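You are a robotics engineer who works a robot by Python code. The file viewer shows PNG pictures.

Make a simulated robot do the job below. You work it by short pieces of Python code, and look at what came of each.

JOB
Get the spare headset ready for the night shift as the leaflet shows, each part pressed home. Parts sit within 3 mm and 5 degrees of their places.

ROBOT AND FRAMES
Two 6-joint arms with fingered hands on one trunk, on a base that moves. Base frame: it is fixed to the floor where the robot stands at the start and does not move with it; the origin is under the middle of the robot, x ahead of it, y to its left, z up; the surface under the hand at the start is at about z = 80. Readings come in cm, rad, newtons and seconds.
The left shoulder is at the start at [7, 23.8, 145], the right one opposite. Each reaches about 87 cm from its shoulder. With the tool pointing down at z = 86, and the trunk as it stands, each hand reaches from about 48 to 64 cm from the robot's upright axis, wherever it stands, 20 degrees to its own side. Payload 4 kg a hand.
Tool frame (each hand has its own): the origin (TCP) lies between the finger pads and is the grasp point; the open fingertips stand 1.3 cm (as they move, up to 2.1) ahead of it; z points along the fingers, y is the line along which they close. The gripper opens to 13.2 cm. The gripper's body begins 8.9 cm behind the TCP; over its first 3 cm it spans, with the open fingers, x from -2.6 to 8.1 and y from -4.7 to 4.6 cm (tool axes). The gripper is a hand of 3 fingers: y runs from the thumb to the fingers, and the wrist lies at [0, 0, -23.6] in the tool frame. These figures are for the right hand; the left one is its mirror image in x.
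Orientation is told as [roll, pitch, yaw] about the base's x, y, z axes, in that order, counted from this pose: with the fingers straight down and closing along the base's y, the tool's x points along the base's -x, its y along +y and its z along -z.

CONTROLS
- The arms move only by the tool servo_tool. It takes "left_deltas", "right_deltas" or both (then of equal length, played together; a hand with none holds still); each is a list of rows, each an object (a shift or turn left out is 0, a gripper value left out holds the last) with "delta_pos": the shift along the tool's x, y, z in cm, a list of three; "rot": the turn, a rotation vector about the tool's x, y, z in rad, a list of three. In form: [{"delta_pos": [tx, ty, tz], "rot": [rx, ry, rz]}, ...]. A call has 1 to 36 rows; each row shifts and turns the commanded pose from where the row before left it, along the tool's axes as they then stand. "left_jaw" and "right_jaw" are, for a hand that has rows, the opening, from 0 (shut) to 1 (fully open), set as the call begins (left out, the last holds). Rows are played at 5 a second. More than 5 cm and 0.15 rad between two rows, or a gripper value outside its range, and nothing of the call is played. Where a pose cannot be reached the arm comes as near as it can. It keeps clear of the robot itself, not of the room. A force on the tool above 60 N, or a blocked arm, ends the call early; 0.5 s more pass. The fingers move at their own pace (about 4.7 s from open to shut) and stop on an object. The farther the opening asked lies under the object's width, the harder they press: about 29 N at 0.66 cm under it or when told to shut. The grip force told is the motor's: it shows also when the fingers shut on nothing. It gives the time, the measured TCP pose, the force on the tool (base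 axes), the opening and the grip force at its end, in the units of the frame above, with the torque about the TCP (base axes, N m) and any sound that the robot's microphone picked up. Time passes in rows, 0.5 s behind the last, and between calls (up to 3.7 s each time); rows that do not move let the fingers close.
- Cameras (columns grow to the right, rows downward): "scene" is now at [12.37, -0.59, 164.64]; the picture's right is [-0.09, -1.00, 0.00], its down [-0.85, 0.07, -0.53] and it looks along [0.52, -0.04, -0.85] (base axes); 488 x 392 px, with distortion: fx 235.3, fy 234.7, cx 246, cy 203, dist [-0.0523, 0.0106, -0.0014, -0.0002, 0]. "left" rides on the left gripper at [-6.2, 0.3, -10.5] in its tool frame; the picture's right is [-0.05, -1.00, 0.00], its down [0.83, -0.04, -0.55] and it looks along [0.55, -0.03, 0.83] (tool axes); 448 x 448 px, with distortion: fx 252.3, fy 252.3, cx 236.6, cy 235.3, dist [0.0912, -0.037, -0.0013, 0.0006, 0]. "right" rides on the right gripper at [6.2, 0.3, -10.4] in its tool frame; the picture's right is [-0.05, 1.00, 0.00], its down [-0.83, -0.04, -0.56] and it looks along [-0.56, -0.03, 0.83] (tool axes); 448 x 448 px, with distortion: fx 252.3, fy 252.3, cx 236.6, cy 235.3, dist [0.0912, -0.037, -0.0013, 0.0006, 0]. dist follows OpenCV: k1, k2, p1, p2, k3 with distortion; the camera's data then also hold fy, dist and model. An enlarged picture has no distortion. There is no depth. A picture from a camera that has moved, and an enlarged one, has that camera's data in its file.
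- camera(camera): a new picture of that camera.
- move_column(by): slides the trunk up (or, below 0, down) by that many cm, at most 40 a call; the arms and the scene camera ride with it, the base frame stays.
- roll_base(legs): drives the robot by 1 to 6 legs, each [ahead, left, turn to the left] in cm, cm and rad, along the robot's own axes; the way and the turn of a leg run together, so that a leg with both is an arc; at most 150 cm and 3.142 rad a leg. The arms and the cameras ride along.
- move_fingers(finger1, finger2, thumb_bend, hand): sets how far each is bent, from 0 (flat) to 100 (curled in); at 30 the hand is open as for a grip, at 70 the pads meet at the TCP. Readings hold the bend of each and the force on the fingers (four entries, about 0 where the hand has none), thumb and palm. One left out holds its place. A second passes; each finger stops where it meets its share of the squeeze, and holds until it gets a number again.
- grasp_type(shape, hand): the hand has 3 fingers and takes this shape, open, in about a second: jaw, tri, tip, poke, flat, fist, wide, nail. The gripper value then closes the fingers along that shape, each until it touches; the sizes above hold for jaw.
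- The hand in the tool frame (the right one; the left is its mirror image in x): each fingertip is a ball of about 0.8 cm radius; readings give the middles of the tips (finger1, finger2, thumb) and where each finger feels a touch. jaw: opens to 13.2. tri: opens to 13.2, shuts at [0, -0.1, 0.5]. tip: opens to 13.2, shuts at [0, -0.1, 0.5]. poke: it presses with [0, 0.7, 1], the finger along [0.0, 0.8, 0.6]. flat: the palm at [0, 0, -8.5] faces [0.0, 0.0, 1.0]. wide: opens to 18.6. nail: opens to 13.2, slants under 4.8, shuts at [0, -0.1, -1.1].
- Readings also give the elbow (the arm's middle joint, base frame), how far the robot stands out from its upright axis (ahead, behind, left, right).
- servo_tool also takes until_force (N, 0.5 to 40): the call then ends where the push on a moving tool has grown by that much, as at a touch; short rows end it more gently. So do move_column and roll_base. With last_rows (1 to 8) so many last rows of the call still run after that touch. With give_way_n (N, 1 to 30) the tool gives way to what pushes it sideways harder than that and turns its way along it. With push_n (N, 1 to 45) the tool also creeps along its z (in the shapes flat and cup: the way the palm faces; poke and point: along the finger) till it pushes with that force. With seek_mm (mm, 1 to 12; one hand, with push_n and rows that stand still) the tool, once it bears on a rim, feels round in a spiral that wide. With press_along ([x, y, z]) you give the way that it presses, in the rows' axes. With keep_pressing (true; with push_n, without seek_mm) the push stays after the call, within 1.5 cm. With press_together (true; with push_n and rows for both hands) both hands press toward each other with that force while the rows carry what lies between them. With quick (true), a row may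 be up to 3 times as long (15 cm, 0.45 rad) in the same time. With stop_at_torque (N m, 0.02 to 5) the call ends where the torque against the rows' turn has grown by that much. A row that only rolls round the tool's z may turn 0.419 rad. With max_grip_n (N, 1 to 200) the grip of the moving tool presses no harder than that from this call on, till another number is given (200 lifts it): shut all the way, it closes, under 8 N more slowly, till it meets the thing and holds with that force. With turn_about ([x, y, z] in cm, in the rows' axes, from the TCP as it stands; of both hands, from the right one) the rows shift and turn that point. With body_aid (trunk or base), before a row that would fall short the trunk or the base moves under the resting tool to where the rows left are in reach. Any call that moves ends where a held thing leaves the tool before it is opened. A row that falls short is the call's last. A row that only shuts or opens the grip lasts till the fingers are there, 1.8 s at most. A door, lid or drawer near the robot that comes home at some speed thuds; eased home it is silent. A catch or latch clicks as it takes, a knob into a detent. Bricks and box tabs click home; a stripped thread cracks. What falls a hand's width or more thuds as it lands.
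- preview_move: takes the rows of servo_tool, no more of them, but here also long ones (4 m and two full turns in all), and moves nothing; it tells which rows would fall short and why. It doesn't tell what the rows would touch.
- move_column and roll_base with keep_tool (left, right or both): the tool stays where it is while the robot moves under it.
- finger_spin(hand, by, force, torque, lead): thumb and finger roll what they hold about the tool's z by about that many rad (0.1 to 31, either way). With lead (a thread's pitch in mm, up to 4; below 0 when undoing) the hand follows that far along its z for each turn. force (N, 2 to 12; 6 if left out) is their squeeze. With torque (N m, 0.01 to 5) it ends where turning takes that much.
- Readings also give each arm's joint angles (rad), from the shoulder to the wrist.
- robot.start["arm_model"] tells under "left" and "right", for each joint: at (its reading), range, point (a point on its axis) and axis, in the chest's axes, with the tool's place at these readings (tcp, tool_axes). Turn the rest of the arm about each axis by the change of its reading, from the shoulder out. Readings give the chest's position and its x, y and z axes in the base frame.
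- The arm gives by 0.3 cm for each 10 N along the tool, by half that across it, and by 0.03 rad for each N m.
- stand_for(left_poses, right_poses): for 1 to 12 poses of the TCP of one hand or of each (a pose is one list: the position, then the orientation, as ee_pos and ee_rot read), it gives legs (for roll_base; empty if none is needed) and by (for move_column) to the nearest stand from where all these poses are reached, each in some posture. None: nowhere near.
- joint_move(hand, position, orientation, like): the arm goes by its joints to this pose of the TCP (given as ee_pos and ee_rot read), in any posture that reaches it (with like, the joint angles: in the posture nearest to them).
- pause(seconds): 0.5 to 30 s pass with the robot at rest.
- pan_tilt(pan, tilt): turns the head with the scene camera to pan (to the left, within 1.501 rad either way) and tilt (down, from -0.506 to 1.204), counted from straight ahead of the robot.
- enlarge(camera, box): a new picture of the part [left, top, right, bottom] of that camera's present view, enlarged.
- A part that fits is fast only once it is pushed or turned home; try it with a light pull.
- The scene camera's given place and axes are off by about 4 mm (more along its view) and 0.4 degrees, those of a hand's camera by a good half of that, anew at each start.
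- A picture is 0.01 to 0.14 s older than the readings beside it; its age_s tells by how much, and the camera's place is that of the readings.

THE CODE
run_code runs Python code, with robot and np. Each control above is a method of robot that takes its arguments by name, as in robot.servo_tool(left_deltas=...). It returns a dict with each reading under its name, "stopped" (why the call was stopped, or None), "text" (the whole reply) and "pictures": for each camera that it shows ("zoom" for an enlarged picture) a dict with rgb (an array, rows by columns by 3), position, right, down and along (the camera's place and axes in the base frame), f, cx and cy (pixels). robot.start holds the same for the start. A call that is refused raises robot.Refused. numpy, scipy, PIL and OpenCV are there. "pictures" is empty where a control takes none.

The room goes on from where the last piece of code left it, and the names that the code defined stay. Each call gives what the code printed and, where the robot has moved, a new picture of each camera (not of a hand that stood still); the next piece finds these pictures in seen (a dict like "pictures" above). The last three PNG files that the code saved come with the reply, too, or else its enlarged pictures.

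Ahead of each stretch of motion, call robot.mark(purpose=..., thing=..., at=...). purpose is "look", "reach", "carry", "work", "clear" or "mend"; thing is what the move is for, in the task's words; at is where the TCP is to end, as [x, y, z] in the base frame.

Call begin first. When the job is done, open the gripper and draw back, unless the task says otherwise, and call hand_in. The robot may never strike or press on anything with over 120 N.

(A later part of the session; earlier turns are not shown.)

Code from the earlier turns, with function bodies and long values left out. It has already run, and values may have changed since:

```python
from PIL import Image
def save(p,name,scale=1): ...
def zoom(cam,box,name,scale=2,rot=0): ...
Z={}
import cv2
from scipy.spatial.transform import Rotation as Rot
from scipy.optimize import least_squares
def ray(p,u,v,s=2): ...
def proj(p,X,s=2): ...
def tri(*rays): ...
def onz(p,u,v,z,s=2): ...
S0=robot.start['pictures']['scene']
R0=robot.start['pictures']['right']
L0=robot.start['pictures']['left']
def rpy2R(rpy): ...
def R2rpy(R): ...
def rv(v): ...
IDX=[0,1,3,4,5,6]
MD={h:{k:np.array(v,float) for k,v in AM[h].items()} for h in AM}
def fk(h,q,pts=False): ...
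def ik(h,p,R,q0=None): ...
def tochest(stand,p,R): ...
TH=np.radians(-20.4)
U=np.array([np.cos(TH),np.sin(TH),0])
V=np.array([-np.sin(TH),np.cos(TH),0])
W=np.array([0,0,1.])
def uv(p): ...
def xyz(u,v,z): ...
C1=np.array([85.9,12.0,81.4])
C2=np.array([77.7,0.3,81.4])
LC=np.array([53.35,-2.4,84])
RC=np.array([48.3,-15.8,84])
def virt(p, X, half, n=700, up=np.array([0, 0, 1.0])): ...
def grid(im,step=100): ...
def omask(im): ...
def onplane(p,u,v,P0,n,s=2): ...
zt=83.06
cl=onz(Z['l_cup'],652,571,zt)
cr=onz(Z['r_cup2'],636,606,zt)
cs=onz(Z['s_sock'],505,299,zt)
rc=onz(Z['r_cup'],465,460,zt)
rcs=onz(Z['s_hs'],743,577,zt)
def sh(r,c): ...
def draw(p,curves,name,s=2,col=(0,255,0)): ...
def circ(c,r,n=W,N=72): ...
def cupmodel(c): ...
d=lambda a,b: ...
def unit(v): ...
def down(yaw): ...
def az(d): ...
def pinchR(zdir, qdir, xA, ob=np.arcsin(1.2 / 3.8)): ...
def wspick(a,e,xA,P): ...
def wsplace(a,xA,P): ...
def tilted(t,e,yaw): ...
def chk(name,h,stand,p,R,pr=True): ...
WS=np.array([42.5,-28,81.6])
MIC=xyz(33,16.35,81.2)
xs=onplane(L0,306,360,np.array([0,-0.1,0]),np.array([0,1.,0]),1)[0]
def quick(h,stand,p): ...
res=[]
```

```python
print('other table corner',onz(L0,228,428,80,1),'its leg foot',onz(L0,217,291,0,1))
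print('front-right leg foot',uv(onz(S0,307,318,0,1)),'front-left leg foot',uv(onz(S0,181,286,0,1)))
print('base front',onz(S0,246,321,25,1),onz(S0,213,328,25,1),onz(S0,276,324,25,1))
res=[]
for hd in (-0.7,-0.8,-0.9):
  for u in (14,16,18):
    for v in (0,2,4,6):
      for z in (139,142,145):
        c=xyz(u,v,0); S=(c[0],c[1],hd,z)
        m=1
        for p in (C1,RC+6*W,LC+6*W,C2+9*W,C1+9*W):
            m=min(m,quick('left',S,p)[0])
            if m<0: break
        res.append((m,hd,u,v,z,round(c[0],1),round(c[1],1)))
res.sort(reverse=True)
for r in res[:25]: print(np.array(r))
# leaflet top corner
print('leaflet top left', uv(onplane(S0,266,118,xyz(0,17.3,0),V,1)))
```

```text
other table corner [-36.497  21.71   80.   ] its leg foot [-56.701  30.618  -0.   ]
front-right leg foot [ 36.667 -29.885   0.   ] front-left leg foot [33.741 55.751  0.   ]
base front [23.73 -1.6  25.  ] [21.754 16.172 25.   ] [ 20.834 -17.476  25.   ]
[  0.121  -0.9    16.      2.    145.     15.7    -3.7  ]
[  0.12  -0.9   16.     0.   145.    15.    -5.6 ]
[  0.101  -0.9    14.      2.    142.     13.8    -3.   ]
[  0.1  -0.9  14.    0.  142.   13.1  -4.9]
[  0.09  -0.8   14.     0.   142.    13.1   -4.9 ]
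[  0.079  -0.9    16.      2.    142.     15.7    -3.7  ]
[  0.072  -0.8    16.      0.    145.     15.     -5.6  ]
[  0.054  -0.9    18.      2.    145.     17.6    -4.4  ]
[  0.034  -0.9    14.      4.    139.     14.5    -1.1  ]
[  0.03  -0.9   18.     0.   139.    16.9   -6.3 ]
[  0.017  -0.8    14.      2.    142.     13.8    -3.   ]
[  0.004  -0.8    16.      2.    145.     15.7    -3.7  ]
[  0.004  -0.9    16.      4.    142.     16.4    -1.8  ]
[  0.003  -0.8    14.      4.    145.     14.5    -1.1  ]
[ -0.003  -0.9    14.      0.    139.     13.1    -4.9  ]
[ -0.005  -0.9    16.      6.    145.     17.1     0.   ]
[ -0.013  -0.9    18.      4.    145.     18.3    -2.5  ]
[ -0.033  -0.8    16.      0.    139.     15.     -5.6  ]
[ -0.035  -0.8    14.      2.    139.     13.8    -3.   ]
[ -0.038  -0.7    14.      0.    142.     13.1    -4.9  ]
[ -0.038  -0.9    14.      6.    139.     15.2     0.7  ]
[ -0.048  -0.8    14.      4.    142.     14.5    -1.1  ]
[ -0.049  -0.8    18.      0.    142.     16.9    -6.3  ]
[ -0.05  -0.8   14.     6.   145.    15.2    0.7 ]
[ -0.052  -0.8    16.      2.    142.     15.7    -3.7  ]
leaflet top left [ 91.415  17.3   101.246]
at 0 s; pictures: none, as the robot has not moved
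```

```python
YB=TH-np.pi
for A in [(15.7,-3.7,-0.93,145),(15,-4,-0.93,143),(16.5,-3,-0.98,145)]:
    print(A)
    for n,p in dict(C1=C1,C1up=C1+8*W,C2=C2,C2up=C2+14*W,LC=LC,LCup=LC+7*W,RC=RC,RCup=RC+7*W,boom=xyz(44,33.3,82.3)).items(): chk(n,'left',A,p,down(YB))
zoom('scene',[360,170,488,320],'a.png');
zoom('right',[0,0,200,220],'b.png',rot=180);
```

```text
(15.7, -3.7, -0.93, 145)
C1        left   [ 0.039  0.795  0.     0.681  0.985 -1.028 -1.702] err 0.00 margin 0.65 3
C1up      left   [-0.275  1.034  0.     1.117  1.196 -1.095 -1.434] err 0.00 margin 0.88 0
C2        left   [-0.126  0.658  0.     1.208  0.721 -1.166 -1.235] err 0.00 margin 0.84 5
C2up      left   [-0.398  1.117  0.     1.688  1.077 -1.23  -0.885] err 0.00 margin 0.75 0
LC        left   [-0.623  0.308  0.     1.949  0.257 -1.314 -0.881] err 0.00 margin 0.53 0
LCup      left   [-0.689  0.452  0.     2.194  0.347 -1.462 -0.737] err 0.00 margin 0.32 3
RC        left   [-0.38  -0.187  0.     1.822 -0.175 -1.44  -1.043] err 0.00 margin 0.21 1
RCup      left   [-0.408 -0.256  0.     2.059 -0.235 -1.639 -1.116] err 0.00 margin 0.15 1
boom      left   [-1.077  0.741  0.     1.858  0.502 -0.732 -0.707] err 0.00 margin 0.07 0
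(15, -4, -0.93, 143)
C1        left   [-0.009  0.842  0.     0.764  1.022 -1.065 -1.661] err 0.00 margin 0.73 3
C1up      left   [-0.315  1.099  0.     1.15   1.263 -1.096 -1.418] err 0.00 margin 0.84 0
C2        left   [-0.15   0.71   0.     1.267  0.764 -1.197 -1.208] err 0.00 margin 0.81 5
C2up      left   [-0.451  1.238  0.     1.712  1.178 -1.173 -0.852] err 0.00 margin 0.70 0
LC        left   [-0.642  0.374  0.     2.014  0.305 -1.35  -0.835] err 0.00 margin 0.50 3
LCup      left   [-0.705  0.562  0.     2.25   0.421 -1.474 -0.654] err 0.00 margin 0.26 3
RC        left   [-0.386 -0.173  0.     1.893 -0.161 -1.505 -1.052] err 0.00 margin 0.23 1
RCup      left   [-0.399 -0.239  0.     2.119 -0.222 -1.71  -1.122] err 0.00 margin 0.16 1
boom      left   [-1.15   0.863  0.     1.92   0.506 -0.699 -0.581] err 0.00 margin 0.00 0
(16.5, -3, -0.98, 145)
C1        left   [-0.105  0.838  0.     0.78   1.08  -0.994 -1.629] err 0.00 margin 0.74 3
C1up      left   [-0.449  1.114  0.     1.179  1.325 -0.988 -1.37 ] err 0.00 margin 0.70 0
C2        left   [-0.216  0.702  0.     1.262  0.773 -1.128 -1.166] err 0.00 margin 0.88 5
C2up      left   [-0.594  1.296  0.     1.735  1.197 -1.032 -0.762] err 0.00 margin 0.56 0
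LC        left   [-0.668  0.315  0.     1.968  0.257 -1.288 -0.821] err 0.00 margin 0.48 0
LCup      left   [-0.741  0.469  0.     2.215  0.344 -1.429 -0.669] err 0.00 margin 0.30 3
RC        left   [-0.406 -0.177  0.     1.841 -0.164 -1.434 -0.994] err 0.00 margin 0.22 1
RCup      left   [-0.435 -0.244  0.     2.08  -0.221 -1.634 -1.065] err 0.00 margin 0.16 1
boom      left   [-1.12   0.711  0.     1.868  0.458 -0.704 -0.647] err 0.00 margin 0.03 0
at 0 s; pictures: a.png, b.png
```

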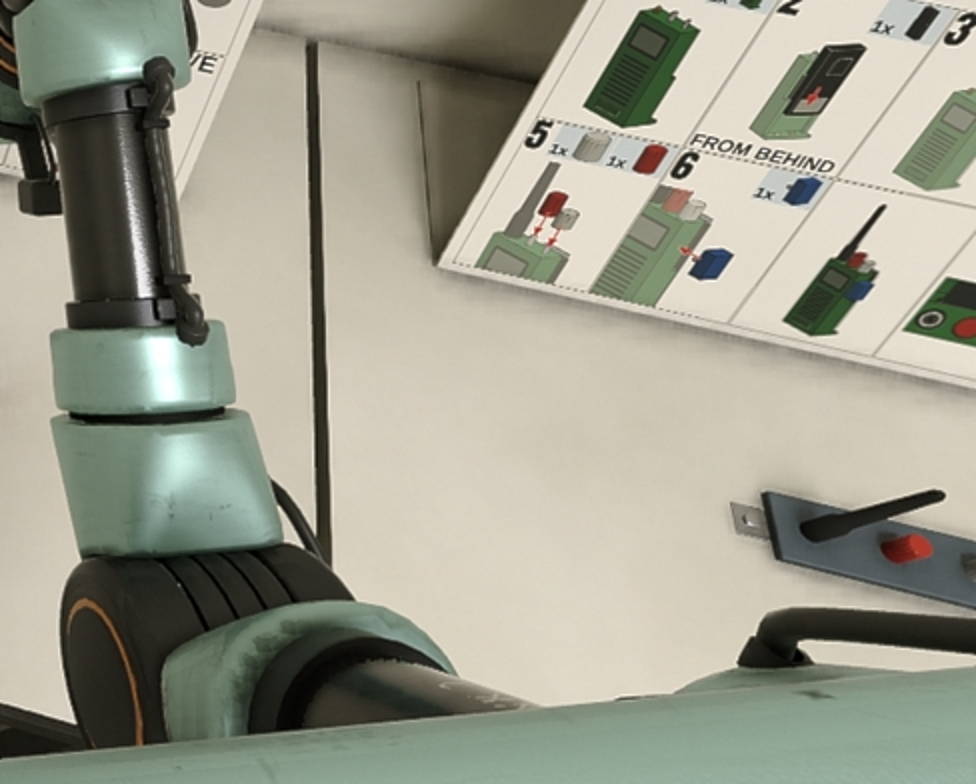

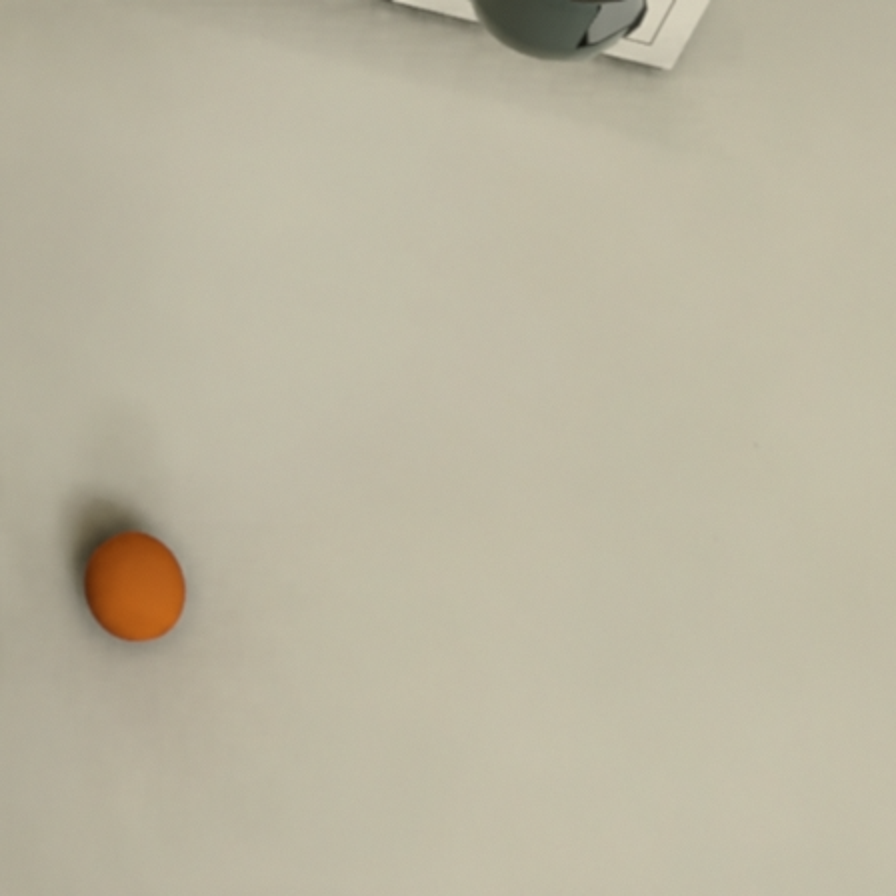

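```python
from scipy.spatial.transform import Slerp
from scipy.interpolate import PchipInterpolator
ST=dict(robot.start)
def upd(r,show=True,h=None):
    for k,v in r.items():
        if k not in('pictures',): ST[k]=v
    if show:
        lines=r['text'].split('\n')
        skip=('elbow','chest','stands out','trunk travel','head pan','_shape')
        print('\n'.join(l for l in lines if not any(s in l.split(':')[0] for s in skip) and not (h and l.startswith('right' if h=='left' else 'left'))))
        print('stopped:',r['stopped'])
    return r
def pose(h): return np.array(ST[h+'_ee_pos'],float),rpy2R(ST[h+'_ee_rot'])
def stand():
    x,y,hd=ST['robot x, y, heading']; return (x,y,hd,ST['chest position'][2])
def leg_to(x,y,hd):
    x0,y0,h0,_=stand(); th=hd-h0; d=rv([0,0,-h0-th/2])@np.array([x-x0,y-y0,0])/np.sinc(th/2/np.pi)
    return [float(d[0]),float(d[1]),float(th)]
robot.mark(purpose="reach",thing="ear cushion",at=[77.7,0.3,81.4])
lg=leg_to(15.5,-3,-0.88); print(lg)
r=upd(robot.roll_base(legs=[lg]))
r=upd(robot.pan_tilt(pan=0.85,tilt=1.0),False)
print(ST['chest position'],ST['chest axes'])
```

```text
[15.823015307262297, 4.174592179875143, -0.881]
time_s: 7.5
left_ee_pos: [70.99, -34.09, 106.13]
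left_ee_rot: [0.003, 0.001, -0.891]
left_wrist_force: [-0.7, 0.7, 0.5]
left_moment: [0.01, -0.04, 0.07]
left_finger_gap: 13.19
left_grip_force: 0.0
left_bend: [30.0, 30.0, 30.0]
left_finger forces: [1.1, 0.0, 0.0, 0.0, 0.1, 0.0]
left_fingertips: [[-1.24, 7.43, 0.51], [1.19, 7.43, 0.48], [0.06, -7.5, 0.47]]
left_touch: [[-1.62, 8.08, 1.11], -, -]
left_joint angles: [0.637, -0.009, 0.0, 1.316, -0.009, -1.951, 1.574]
right_ee_pos: [27.33, -54.58, 100.99]
right_ee_rot: [0.001, 0.001, -0.891]
right_wrist_force: [-0.8, 0.5, 0.5]
right_moment: [-0.01, -0.02, -0.02]
right_finger_gap: 13.17
right_grip_force: 0.1
right_bend: [30.0, 30.0, 30.0]
right_finger forces: [0.0, 0.0, 0.0, 0.1, 0.0, 0.0]
right_fingertips: [[1.15, 7.33, 0.52], [-1.22, 7.37, 0.48], [0.02, -7.48, 0.41]]
right_joint angles: [0.232, -0.014, 0.0, 1.763, -0.014, -1.993, -1.574]
robot x, y, heading: [15.75, -3.25, -0.892]
stopped: None
[15.69, -3.2, 144.92] [[0.6293, -0.7772, -0.0027], [0.7772, 0.6293, 0.0001], [0.0016, -0.0021, 1.0]]
at 9 s; pictures: scene, right, left
```

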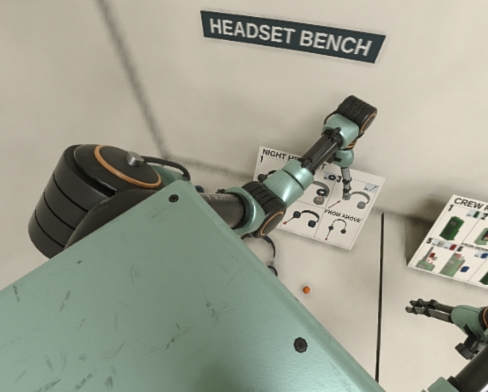

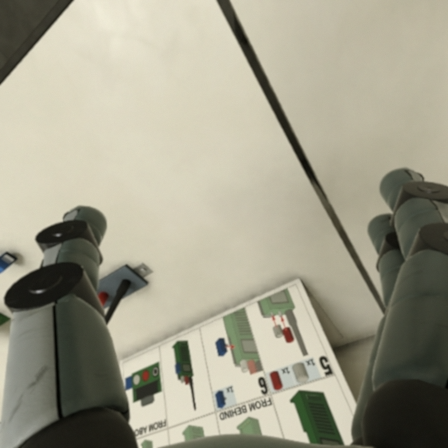

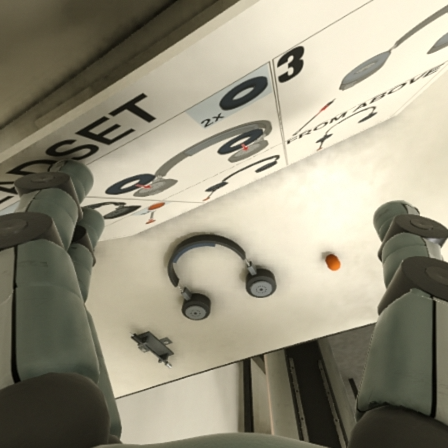

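```python
p,R=pose('left'); T=p+R@np.array([-1.62,8.08,1.11]); print('touch',uv(T),'tcp',uv(p))
S1=seen['scene'];L1=seen['left']
nl=unit(np.cross(V,T-xyz(68.7,0,80))); print('slope',np.degrees(np.arccos(abs(nl[2]))))
for n,a,b in [('TL',(266,118),(259,146)),('TR',(379,139),(386,178))]:
    print(n,uv(onplane(S0,*a,T,nl,1)),uv(onplane(S1,*b,T,nl,1)))
print('BR',uv(onz(R0,57,204,80,1)),uv(onz(S1,351,251,80,1)))
zoom('scene',[300,160,400,256],'a.png')
Z['l1_ws']=zoom('left',[296,225,371,300],'b.png')
Z['l1_hs']=zoom('left',[165,222,285,342],'c.png')
```

```text
touch [ 83.921  -1.072 105.033] tcp [ 78.408  -7.201 106.12 ]
slope 58.698091126559405
TL [ 84.815  16.177 106.502] [ 85.332  16.485 107.352]
TR [ 84.894 -25.203 106.633] [ 84.955 -25.998 106.732]
BR [ 69.056 -25.298  80.   ] [ 69.982 -25.931  80.   ]
at 9 s; pictures: a.png, b.png, c.png
```

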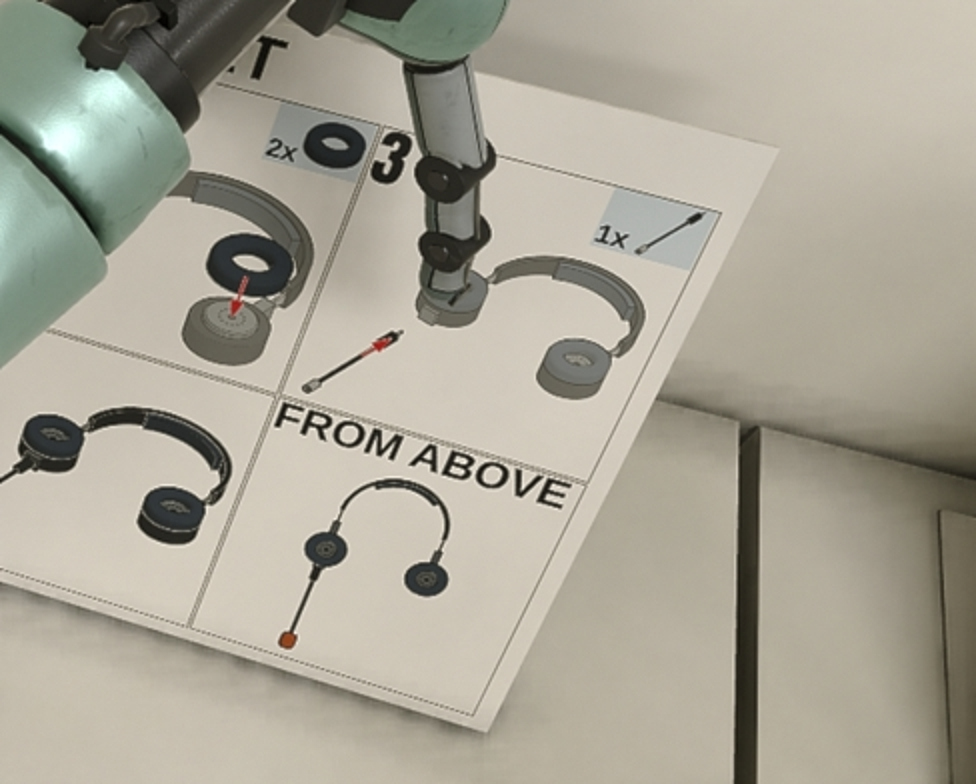

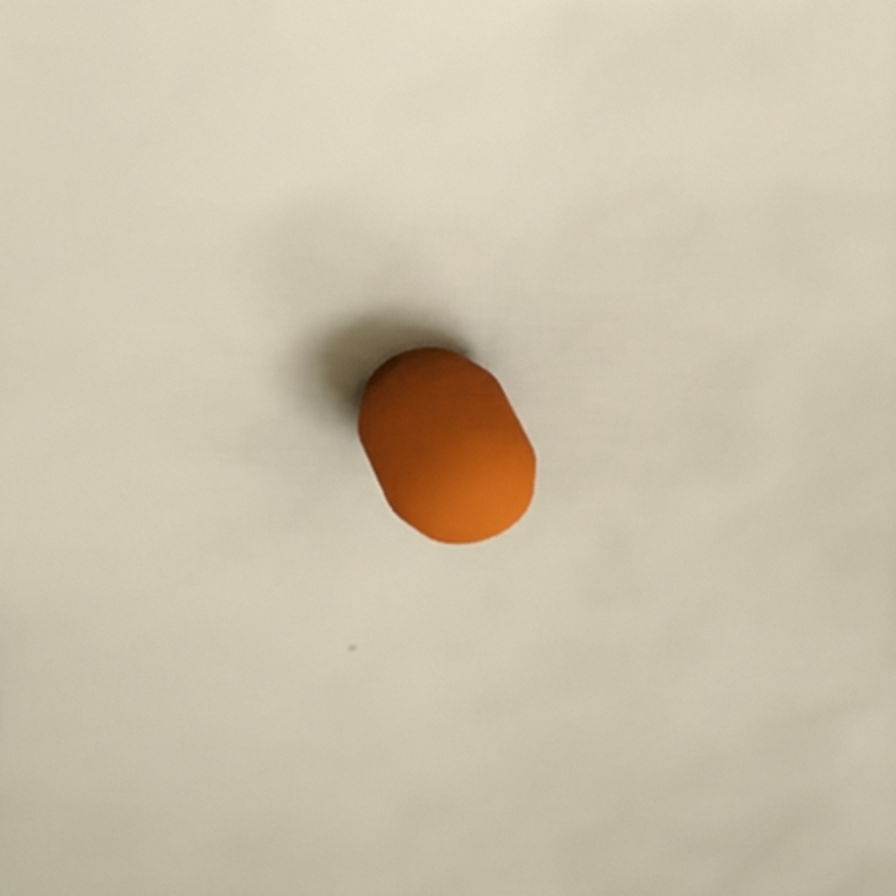

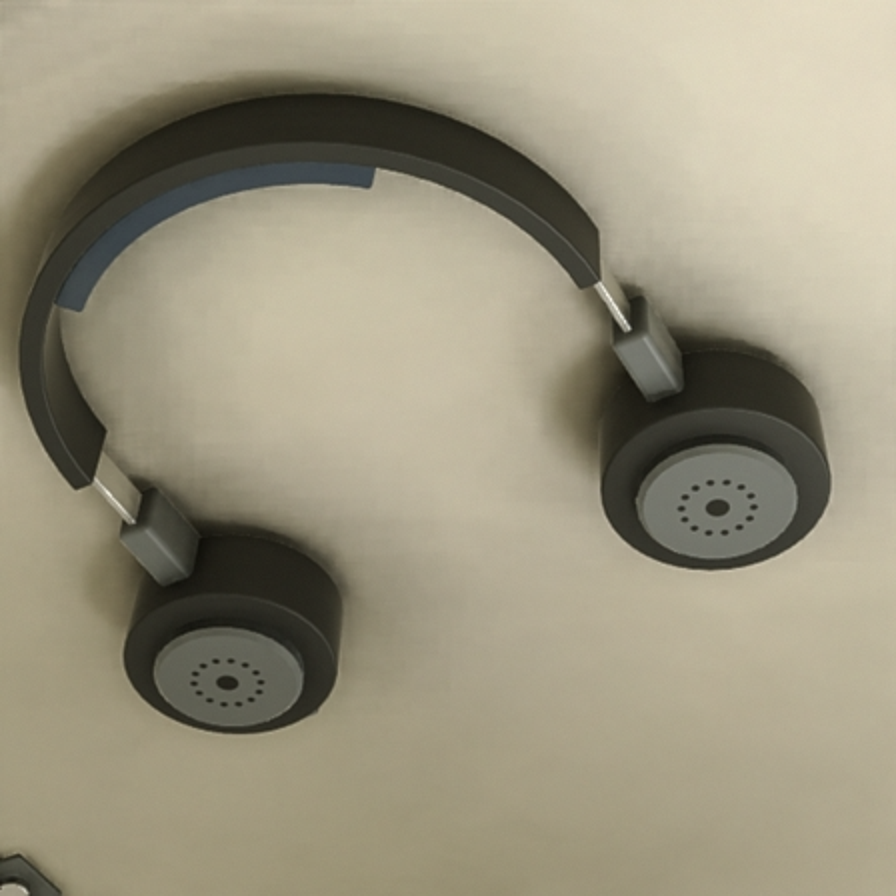

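```python
print(tri(ray(Z['l_cup'],652,571),ray(Z['l1_hs'],227,682)))
print(onz(Z['l1_hs'],227,682,83),onz(Z['l1_hs'],717,507,83), onz(Z['l1_ws'],447,446,81.35))
def path(h,wps,start=None,step=3.5,rstep=0.14,n=None,ease=True):
    # smooth path through the waypoints (p,R); returns the list of poses
    p0,R0_=start if start is not None else pose(h)
    P=np.array([p0]+[w[0] for w in wps],float); Rs=[R0_]+[w[1] for w in wps]
    L=[max(np.linalg.norm(P[i+1]-P[i])/step,Rot.from_matrix(Rs[i].T@Rs[i+1]).magnitude()/rstep,0.2) for i in range(len(wps))]
    s=np.r_[0,np.cumsum(L)]; fp=PchipInterpolator(s,P); fr=Slerp(s,Rot.from_matrix(np.array(Rs)))
    def mk(n):
        w=np.ones(n)
        if ease and n>=4: w[0]=w[-1]=0.45
        if ease and n>=7: w[1]=w[-2]=0.8
        t=np.minimum(np.cumsum(w)/w.sum()*s[-1],s[-1]); return [(p0,R0_)]+list(zip(fp(t),fr(t).as_matrix()))
    if n: return mk(n)
    n=max(1,int(np.ceil(s[-1])))
    while True:
        ps=mk(n); rs=rows(ps)
        if max(np.linalg.norm(r['delta_pos']) for r in rs)<=min(4.9,step*1.25) and max(np.linalg.norm(r['rot']) for r in rs)<=min(0.149,rstep*1.1): return ps
        n+=1
def rows(ps):
    return [dict(delta_pos=[float(x) for x in a[1].T@(b[0]-a[0])],rot=[float(x) for x in Rot.from_matrix(a[1].T@b[1]).as_rotvec()]) for a,b in zip(ps[:-1],ps[1:])]
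STILL=dict(delta_pos=[0,0,0],rot=[0,0,0])
def go(h,wps,hold=0,show=True,start=None,step=3.5,rstep=0.14,n=None,**kw):
    ps=path(h,wps,start,step,rstep,n)
    r=upd(robot.servo_tool(**{h+'_deltas':rows(ps)+[STILL]*hold},**kw),show,h)
    p,R=pose(h); print('aim',uv(wps[-1][0]),'err uvz',uv(p-wps[-1][0]),'rot err',Rot.from_matrix(R@wps[-1][1].T).as_rotvec())
    return r
def handpts(h,p,R,gap=13.2):
    s=-1 if h=='left' else 1; g=gap/2+1.8
    L=[[x,y,z] for x in(-2.3,2.3) for y in (-g,g) for z in (1.3,-2)]+[[x,y,-5] for x in(-2.8,2.8) for y in (-max(g,5.5),max(g,5.5))]+[[s*8.3,y,z] for y in(-2.5,2.5) for z in(-8.9,-13)]+[[-s*6,0,-12]]+[[x,y,-23.6] for x in(-6,6) for y in(-6,6)]
    return p+np.array(L)@R.T
def leafclear(P):
    # distance to the leaflet (a wedge)
    out=[]
    for X in P:
        u,v,z=uv(X); dv=max(v-17.5,-26-v,0); a=np.array([68.7,80]); b=np.array([85,107]); q=np.array([u,z]); t=np.clip((q-a)@(b-a)/((b-a)@(b-a)),0,1)
        d=np.linalg.norm(q-a-t*(b-a)); 
        if (q-a)@np.array([-27,16.3])<0 and z<107: d=0
        out.append(np.hypot(d,dv))
    return min(out)
wps=[(xyz(72,-2,105),down(-1.25)),(xyz(68.5,15,99),down(-2.5)),(C2+9*W,down(YB))]
ps=path('left',wps); print(len(ps),np.array([leafclear(handpts('left',*q)) for q in ps]))
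print(robot.preview_move(left_deltas=rows(ps))['text'])
```

```text
(array([53.513, -2.486, 82.977]), [0.083, 0.083])
[53.624 -2.537 83.   ] [ 48.524 -16.066  83.   ] [ 42.598 -28.416  81.35 ]
20 [0.    0.    1.462 2.556 2.61  2.664 2.758 2.905 2.937 2.623 2.39  2.247 2.173 1.978 1.647 1.207 0.682 0.092 0.837 1.465]
left hand would fall short: row 2, 3, 4, 5, 7 (row 2: joint 5 at its end (1 is at the shoulder); short by 1.1 cm and 0.035 rad; another posture of the arm reaches the last pose; with body_aid the robot looks for a place from which the rows are in reach)
left fingertips at the last pose, as now bent (base frame): [[73.9, -6.2, 90.0], [76.1, -7.0, 90.0], [80.1, 7.4, 90.1]]
at 9 s; pictures: scene
```

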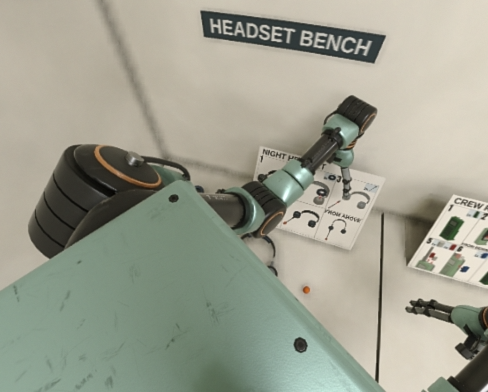

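```python
wps=[(xyz(72,-3,104.5),tilted(7,-51,-65)),(xyz(65,14,98),tilted(3,-51,-140)),(xyz(68,26,93),down(-3.2)),(C2+8*W,down(YB))]
ps=path('left',wps); print(len(ps),np.array([leafclear(handpts('left',*q,gap=max(8.5,13.2-0.56*i))) for i,q in enumerate(ps)]))
print(robot.preview_move(left_deltas=rows(ps))['text'])
```

```text
21 [0.    0.255 2.137 3.391 3.675 4.065 4.559 5.151 5.83  5.993 6.061 6.212 6.452 6.539 6.291 5.769 5.4   4.87  3.954 3.739 3.815]
every row is in reach
left fingertips at the last pose, as now bent (base frame): [[73.8, -6.2, 89.0], [76.1, -7.1, 89.0], [80.1, 7.3, 89.1]]
at 9 s; pictures: scene
```

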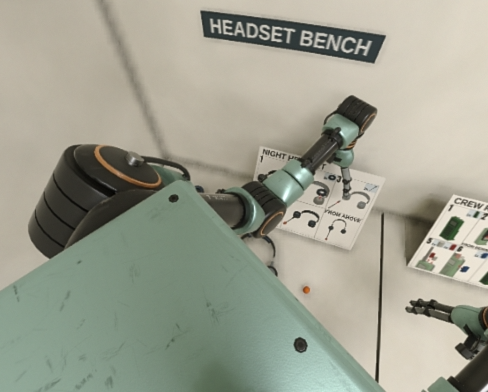

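```python
wps=[(xyz(76,-6.3,106),tilted(3,-51,-53))]+wps
ps=path('left',wps); print(np.array([leafclear(handpts('left',*q,gap=max(8.5,13.2-0.56*i))) for i,q in enumerate(ps)]))
t=robot.preview_move(left_deltas=rows(ps))['text']; print(t)
assert t.startswith('every')
robot.mark(purpose="reach",thing="ear cushion",at=[77.7,0.3,81.4])
r=go('left',wps,left_jaw=0.62)
def zoomat(cam,X,w,name,pic=None,**kw):
    pic=pic or robot.camera(camera=cam)['pictures'][cam]
    c=proj(pic,X,1)[0]; H,Wd=pic['rgb'].shape[:2]; hh=w*H/Wd
    l=np.clip(c[0]-w/2,0,Wd-w); t=np.clip(c[1]-hh/2,0,H-hh)
    return zoom(cam,[l,t,l+w,t+hh],name,**kw)
Z['l2_c2']=zoomat('left',C2-0.5*W,130,'a.png')
```

```text
[0.    0.525 2.23  3.386 3.63  3.997 4.482 5.076 5.764 5.962 6.042 6.202 6.445 6.541 6.299 5.776 5.404 4.877 3.958 3.739 3.815]
every row is in reach
left fingertips at the last pose, as now bent (base frame): [[73.9, -6.2, 89.0], [76.1, -7.0, 89.0], [80.2, 7.3, 89.1]]
time_s: 14.3
left_ee_pos: [77.64, 0.14, 89.57]
left_ee_rot: [0.005, -0.003, 2.79]
left_wrist_force: [0.1, 0.1, 0.5]
left_moment: [0.0, -0.01, -0.02]
left_finger_gap: 8.24
left_grip_force: 0.1
left_bend: [45.0, 45.0, 45.0]
left_finger forces: [0.0, 0.0, 0.0, 0.0, 0.0, 0.1]
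left_fingertips: [[-1.14, 4.93, 0.6], [1.28, 4.86, 0.52], [0.0, -5.06, 0.37]]
left_joint angles: [-0.166, 0.785, 0.0, 1.497, 0.801, -1.351, -1.086]
left joints allow a turn about the tool's z of: [1.92, -4.014]
robot x, y, heading: [15.75, -3.24, -0.892]
stopped: None
aim [72.722 27.365 89.4  ] err uvz [-0.    -0.171  0.17 ] rot err [-0.004  0.005  0.004]
at 14 s; pictures: scene, left, a.png
```

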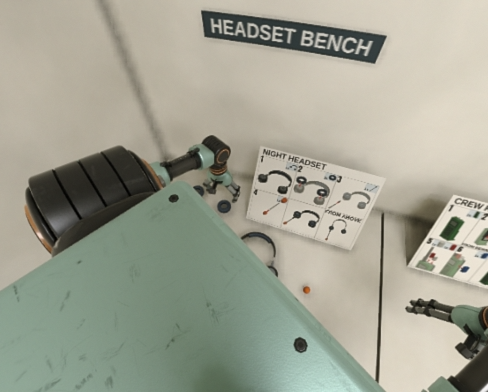

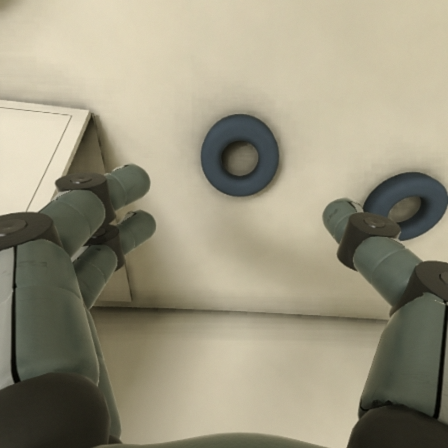

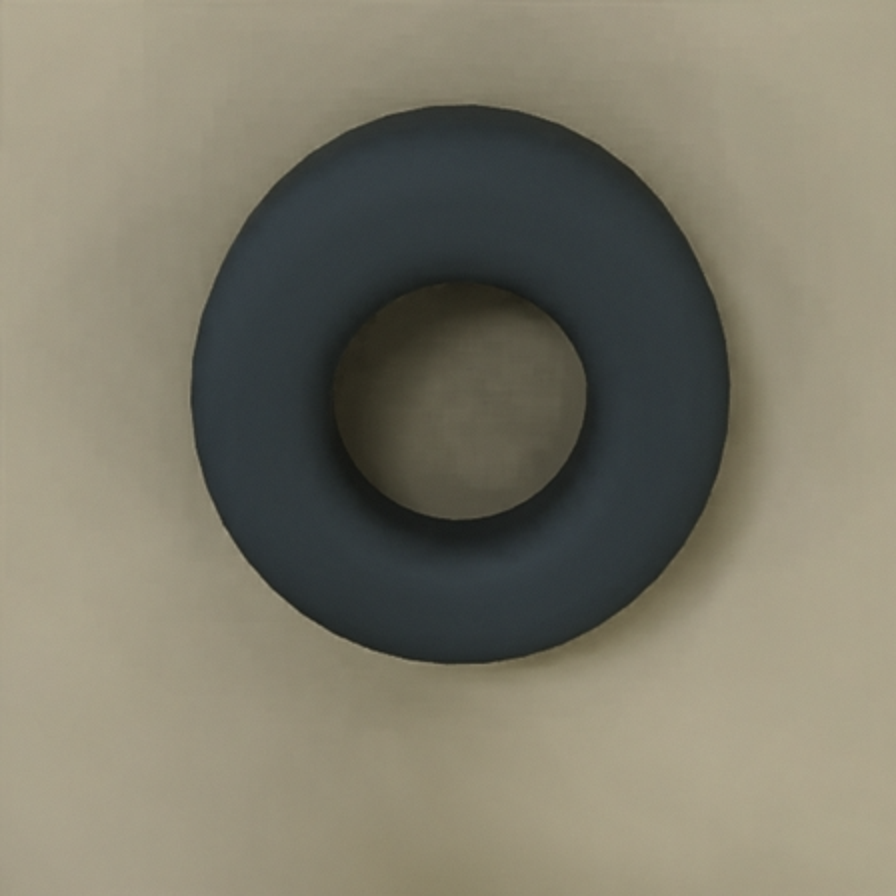

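```python
def contour(p,score,thr,at=None,sig=1.0):
    im=np.asarray(p['rgb']).astype('float32'); sc=cv2.GaussianBlur(score(im),(0,0),sig)
    sc=cv2.resize(sc,None,fx=2,fy=2,interpolation=cv2.INTER_LINEAR)
    cs,hi=cv2.findContours((sc>thr).astype('uint8'),cv2.RETR_EXTERNAL,cv2.CHAIN_APPROX_NONE)
    if at is not None: cs=[c for c in cs if cv2.pointPolygonTest(cv2.convexHull(c),tuple(map(float,at)),False)>=0]
    return max(cs,key=cv2.contourArea)[:,0,:].astype(float)
blue=lambda im: im[...,2]-im[...,0]
ANG=np.linspace(0,2*np.pi,48,endpoint=False); DIRS=np.stack([np.cos(ANG),np.sin(ANG)])
def revpts(c,prof,n=W): return np.vstack([circ(np.array(c)+h*unit(n),r,n) for r,h in prof])
def supres(p,cont,pts): 
    return ((proj(p,pts)@DIRS).max(0)-(cont@DIRS).max(0)-0.3)/(2*p['f'])*np.dot(pts.mean(0)-p['position'],p['along'])
def cushprof(r=2.9,H=1.7,k=0.7): return [(r-0.1,0),(r,0.2)]+[(r-k+k*np.cos(t),H-k+k*np.sin(t)) for t in np.linspace(0,np.pi/2,6)]
Z['s2_c2']=zoomat('scene',C2,45,'b.png')
views=[(Z[k],contour(Z[k],blue,-5,proj(Z[k],C2-0.5*W)[0])) for k in ('l2_c2','s_cush','s2_c2')]
def f(x):
    return np.concatenate([supres(p,c,revpts([x[2*i],x[2*i+1],80],cushprof(*x[6:9]))) for i,(p,c) in enumerate(views)]+[[0.1*(x[8]-0.7)]])
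s=least_squares(f,[77.7,0.3]*3+[2.9,1.7,0.7]); print(s.x,np.std(s.fun))
c=np.array([s.x[0],s.x[1],80]); draw(Z['l2_c2'],[circ(c+h*W,r) for r,h in cushprof(*s.x[6:9])]+[circ(c+W*0.6,1.4),circ(c+W*1.1,1.4)],'a.png');
```

```text
[77.264  0.476 78.49  -0.236 78.279 -0.136  2.888  1.825  0.577] 0.009721332100908966
at 14 s; pictures: b.png, a.png
```

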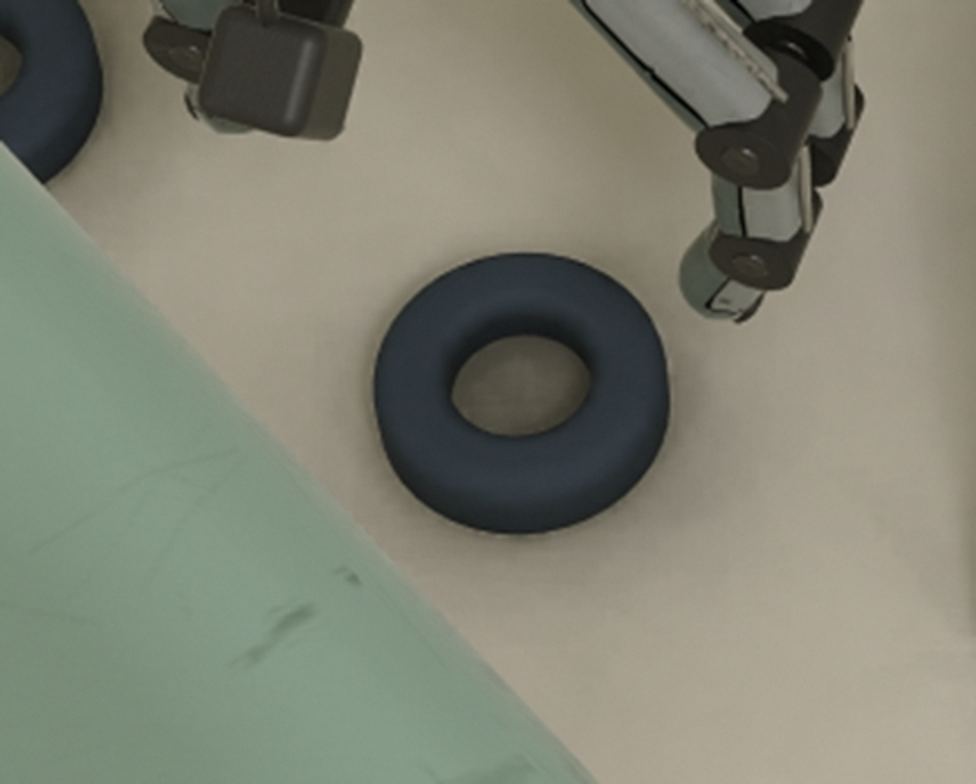

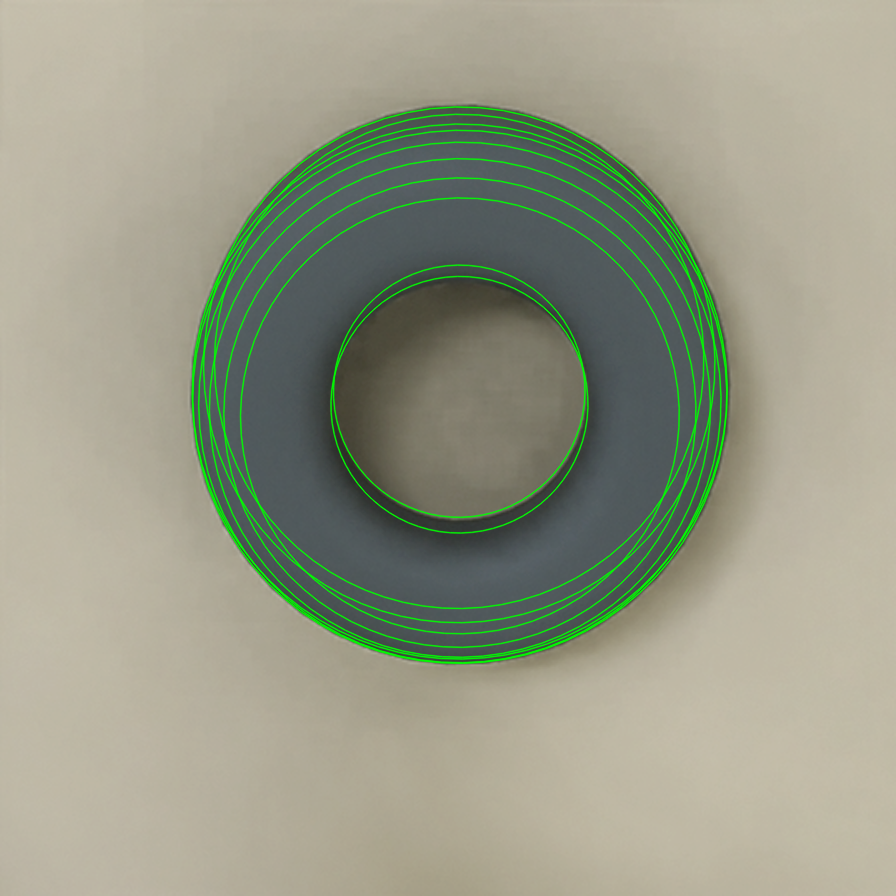

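```python
def tips(h):
    p,R=pose(h); return p+np.array(ST[h+'_fingertips'])@R.T
def ball(pic,c,r=0.8):
    d=c-pic['position']; D=np.linalg.norm(d); return circ(c-d*r*r/D/D,r*np.sqrt(1-r*r/D/D),d)
T_=tips('left')
Z['l2_f']=zoomat('left',(T_[0]+T_[1])/2,110,'a.png'); Z['l2_t']=zoomat('left',T_[2],80,'b.png')
PO={'l2':pose('left')}; TI={'l2':T_}
draw(Z['l2_f'],[ball(Z['l2_f'],t) for t in T_[:2]],'a.png'); draw(Z['l2_t'],[ball(Z['l2_t'],T_[2])],'b.png');
Z['l2_c1']=zoomat('left',C1,100,'c.png')
p,R=pose('left'); pc=Z['l2_f']; print(R.T@(pc['position']-p),R.T@pc['right'],R.T@pc['down'],R.T@pc['along'])
```

```text
[ -6.32    0.304 -10.54 ] [-0.054 -0.999 -0.   ] [ 0.829 -0.045 -0.557] [ 0.556 -0.03   0.831]
at 14 s; pictures: a.png, b.png, c.png
```

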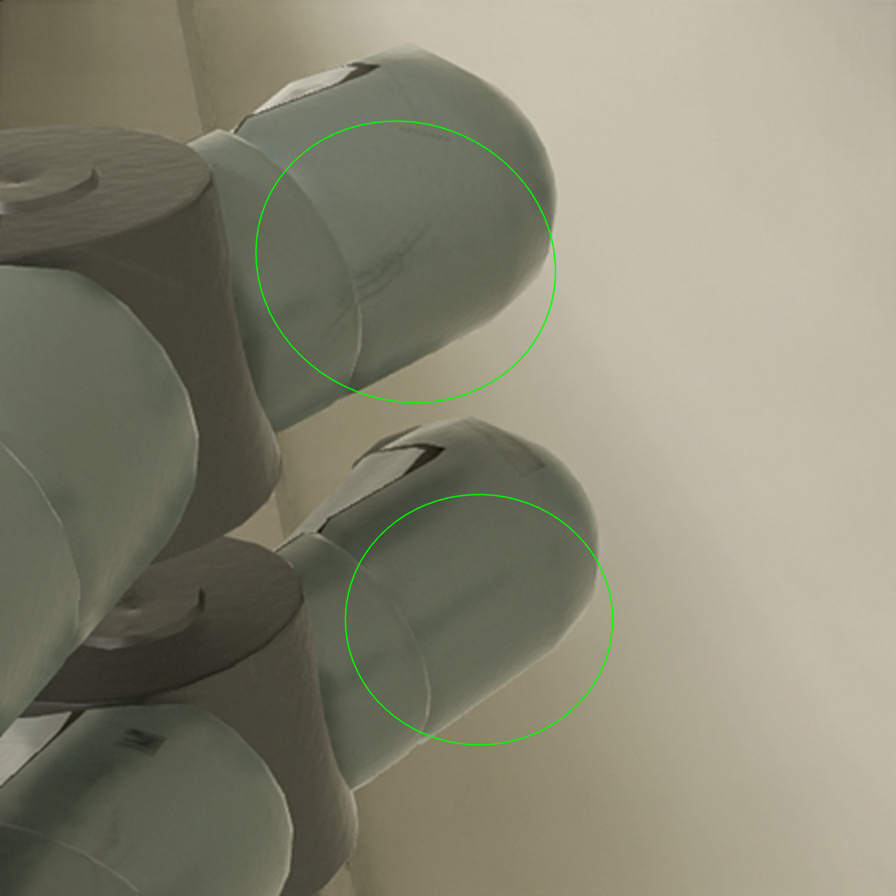

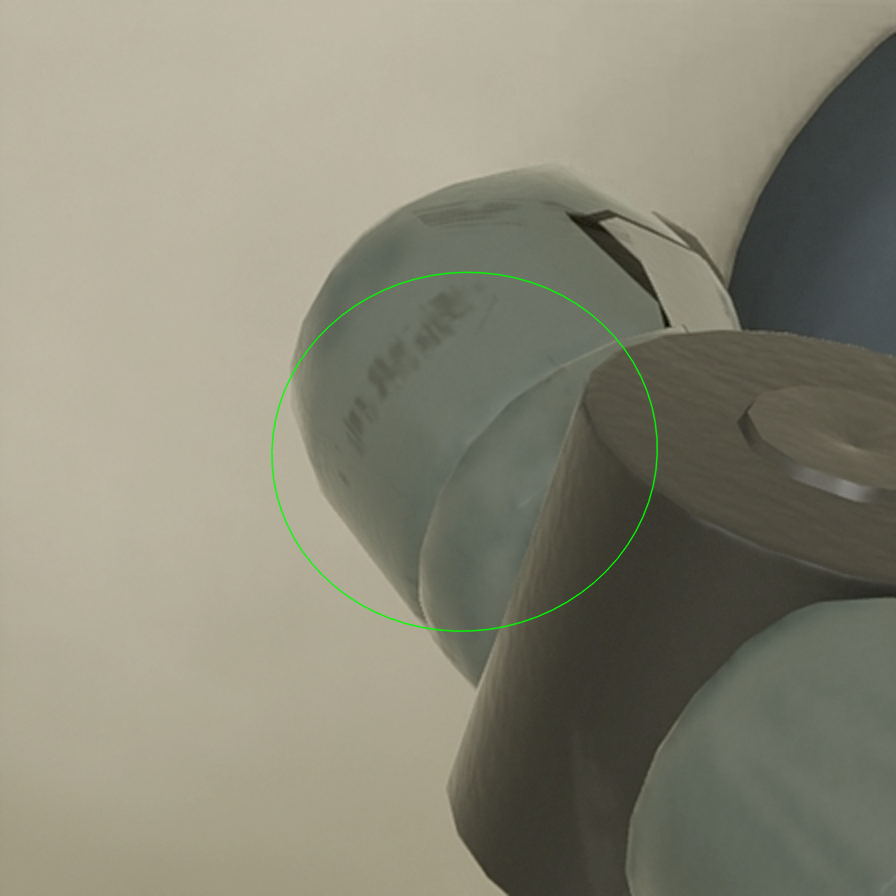

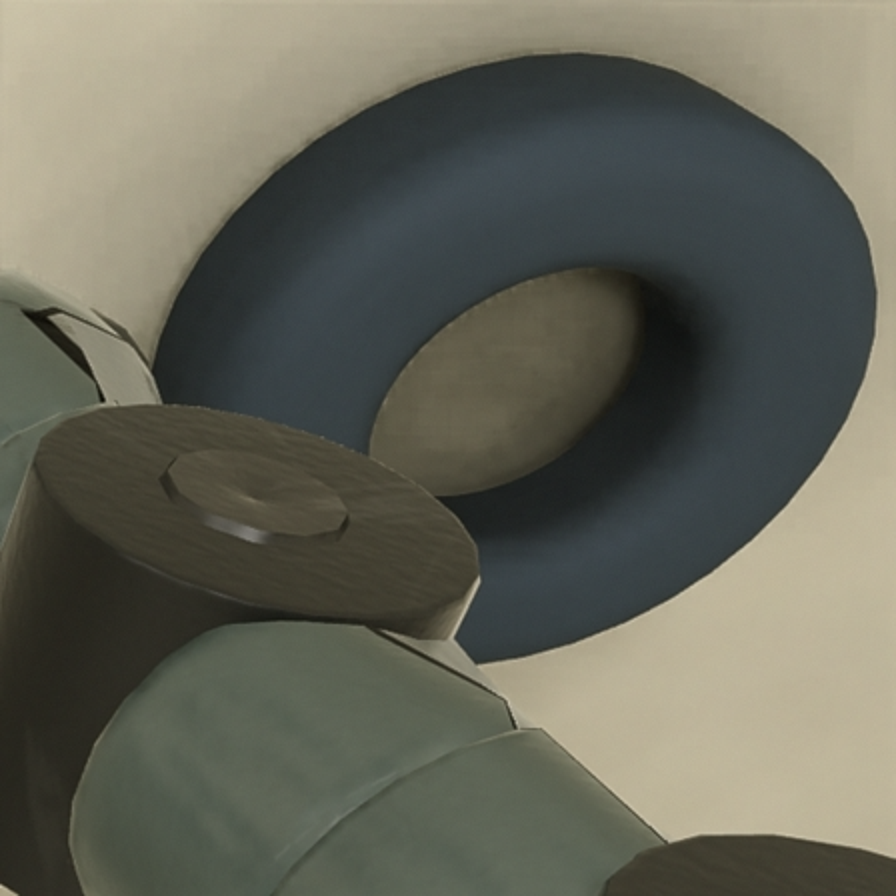

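```python
CORR={'left':np.array([0,0.4,0,0,0,0.]),'right':np.zeros(6),'scene':np.zeros(6)}
def fix(p,cam='left',c=None):
    c=CORR[cam] if c is None else c
    q=dict(p); M=np.stack([p['right'],p['down'],p['along']],1); q['position']=p['position']+M@c[:3]; M=M@rv(c[3:])
    q['right'],q['down'],q['along']=M.T; return q
LOG=[]
def logpose(h='left'):
    pc=robot.camera(camera=h)['pictures'][h]; p,R=pose(h); M=np.stack([pc['right'],pc['down'],pc['along']],1)
    LOG.append((h,R.T@(pc['position']-p),R.T@M)); return pc
logpose()
pf=fix(Z['l2_c2']); s=least_squares(lambda x:supres(pf,views[0][1],revpts([x[0],x[1],80.05],cushprof(x[2],1.82,0.58))),[77.5,0.3,2.9]); print(s.x)
G=np.array([s.x[0],s.x[1],82.3]); RD=down(YB)
r=go('left',[(G,RD)],step=2.5,show=False)
r=upd(robot.servo_tool(left_deltas=[dict(delta_pos=[0,0,0.12])]*11+[dict(delta_pos=[0,0,-0.12])],until_force=1.5,last_rows=1),h='left')
logpose();
```

```text
[77.633  0.365  2.909]
aim [72.637 27.402 82.3  ] err uvz [0.004 0.039 0.03 ] rot err [ 0.003 -0.    -0.001]
time_s: 18.3
left_ee_pos: [77.57, 0.48, 81.74]
left_ee_rot: [-0.003, -0.001, 2.785]
left_wrist_force: [0.4, 0.0, 0.3]
left_moment: [-0.01, 0.03, 0.0]
left_finger_gap: 8.23
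left_grip_force: 0.0
left_bend: [45.0, 45.0, 45.0]
left_finger forces: [0.1, 0.0, 0.0, 0.0, 0.0, 0.1]
left_fingertips: [[-1.14, 4.93, 0.6], [1.28, 4.86, 0.52], [0.0, -5.06, 0.37]]
left_joint angles: [-0.056, 0.609, 0.0, 1.201, 0.651, -1.216, -1.258]
left joints allow a turn about the tool's z of: [1.745, -4.189]
a touch in row 10; it went on from row 12
robot x, y, heading: [15.75, -3.24, -0.892]
stopped: None
at 18 s; pictures: scene, left
```

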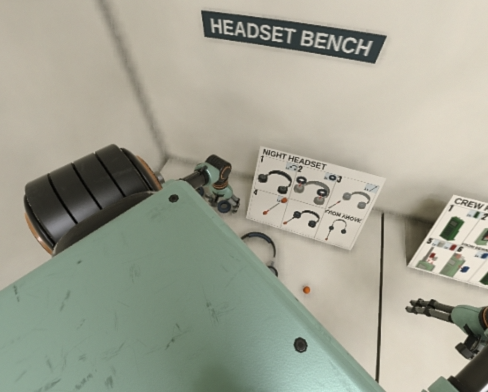

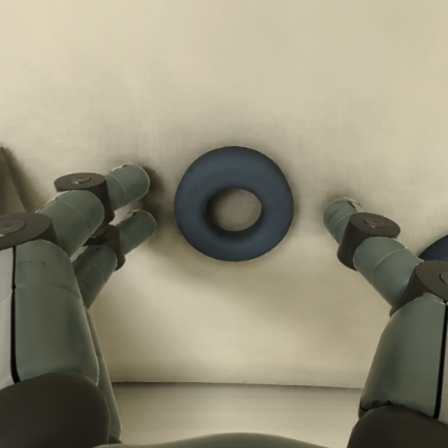

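```python
ZT=80.15
def fitcush(key,c0,z=None,name='a.png',w=170):
    Z[key]=zoomat('left',c0+W,w,name); pf=fix(Z[key])
    ct=contour(Z[key],blue,0,proj(pf,c0+W)[0])
    if z is None: s=least_squares(lambda x:supres(pf,ct,revpts(x,cushprof(2.9,1.82,0.58))),c0,loss='soft_l1',f_scale=0.02); c=s.x
    else: s=least_squares(lambda x:supres(pf,ct,revpts([x[0],x[1],z],cushprof(x[2],1.82,0.58))),[c0[0],c0[1],2.9],loss='soft_l1',f_scale=0.02); c=np.array([s.x[0],s.x[1],z])
    print(key,s.x,np.std(s.fun)); draw(pf,[circ(c+h*W,r) for r,h in cushprof(2.9,1.82,0.58)[1:5]],name); return c
c=fitcush('l3_c2',np.array([77.63,0.36,ZT]),ZT)
p,R=pose('left'); d=R.T@(c-p); print('in tool',d)
if abs(d[0])<0.2 and abs(d[1])<0.3:
    r=upd(robot.servo_tool(left_deltas=[dict(delta_pos=[0,0,0.05])]+[STILL]*6,left_jaw=0.3,max_grip_n=22),h='left')
    logpose()
    c=fitcush('l4_c2',c,ZT,'b.png'); p,R=pose('left'); print('in tool',R.T@(c-p))
```

```text
l3_c2 [77.66   0.466  2.899] 0.018199176908835546
in tool [ 0.091 -0.014  1.59 ]
time_s: 20.7
left_ee_pos: [77.7, 0.58, 81.55]
left_ee_rot: [-0.003, -0.001, 2.785]
left_wrist_force: [-0.3, 1.2, 0.0]
left_mean force: [-0.28, -0.02, 0.08]
left_moment: [0.03, -0.01, 0.06]
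left_finger_gap: 4.82
left_grip_force: 22.0
left_bend: [56.0, 56.0, 55.0]
left_finger forces: [10.0, 11.3, 0.1, 0.0, 20.7, 0.1]
left_fingertips: [[-1.17, 3.09, 0.54], [1.18, 3.2, 0.45], [0.0, -3.31, 0.36]]
left_touch: [[-0.81, 2.71, 0.53], [0.89, 2.72, 0.54], [0.05, -2.7, 0.34]]
left_joint angles: [-0.051, 0.609, 0.0, 1.194, 0.651, -1.213, -1.264]
left joints allow a turn about the tool's z of: [1.745, -4.189]
robot x, y, heading: [15.75, -3.24, -0.892]
stopped: None
l4_c2 [77.607  0.808  2.89 ] 0.14472968239894599
in tool [-0.165 -0.176  1.401]
at 21 s; pictures: scene, left, a.png, b.png
```

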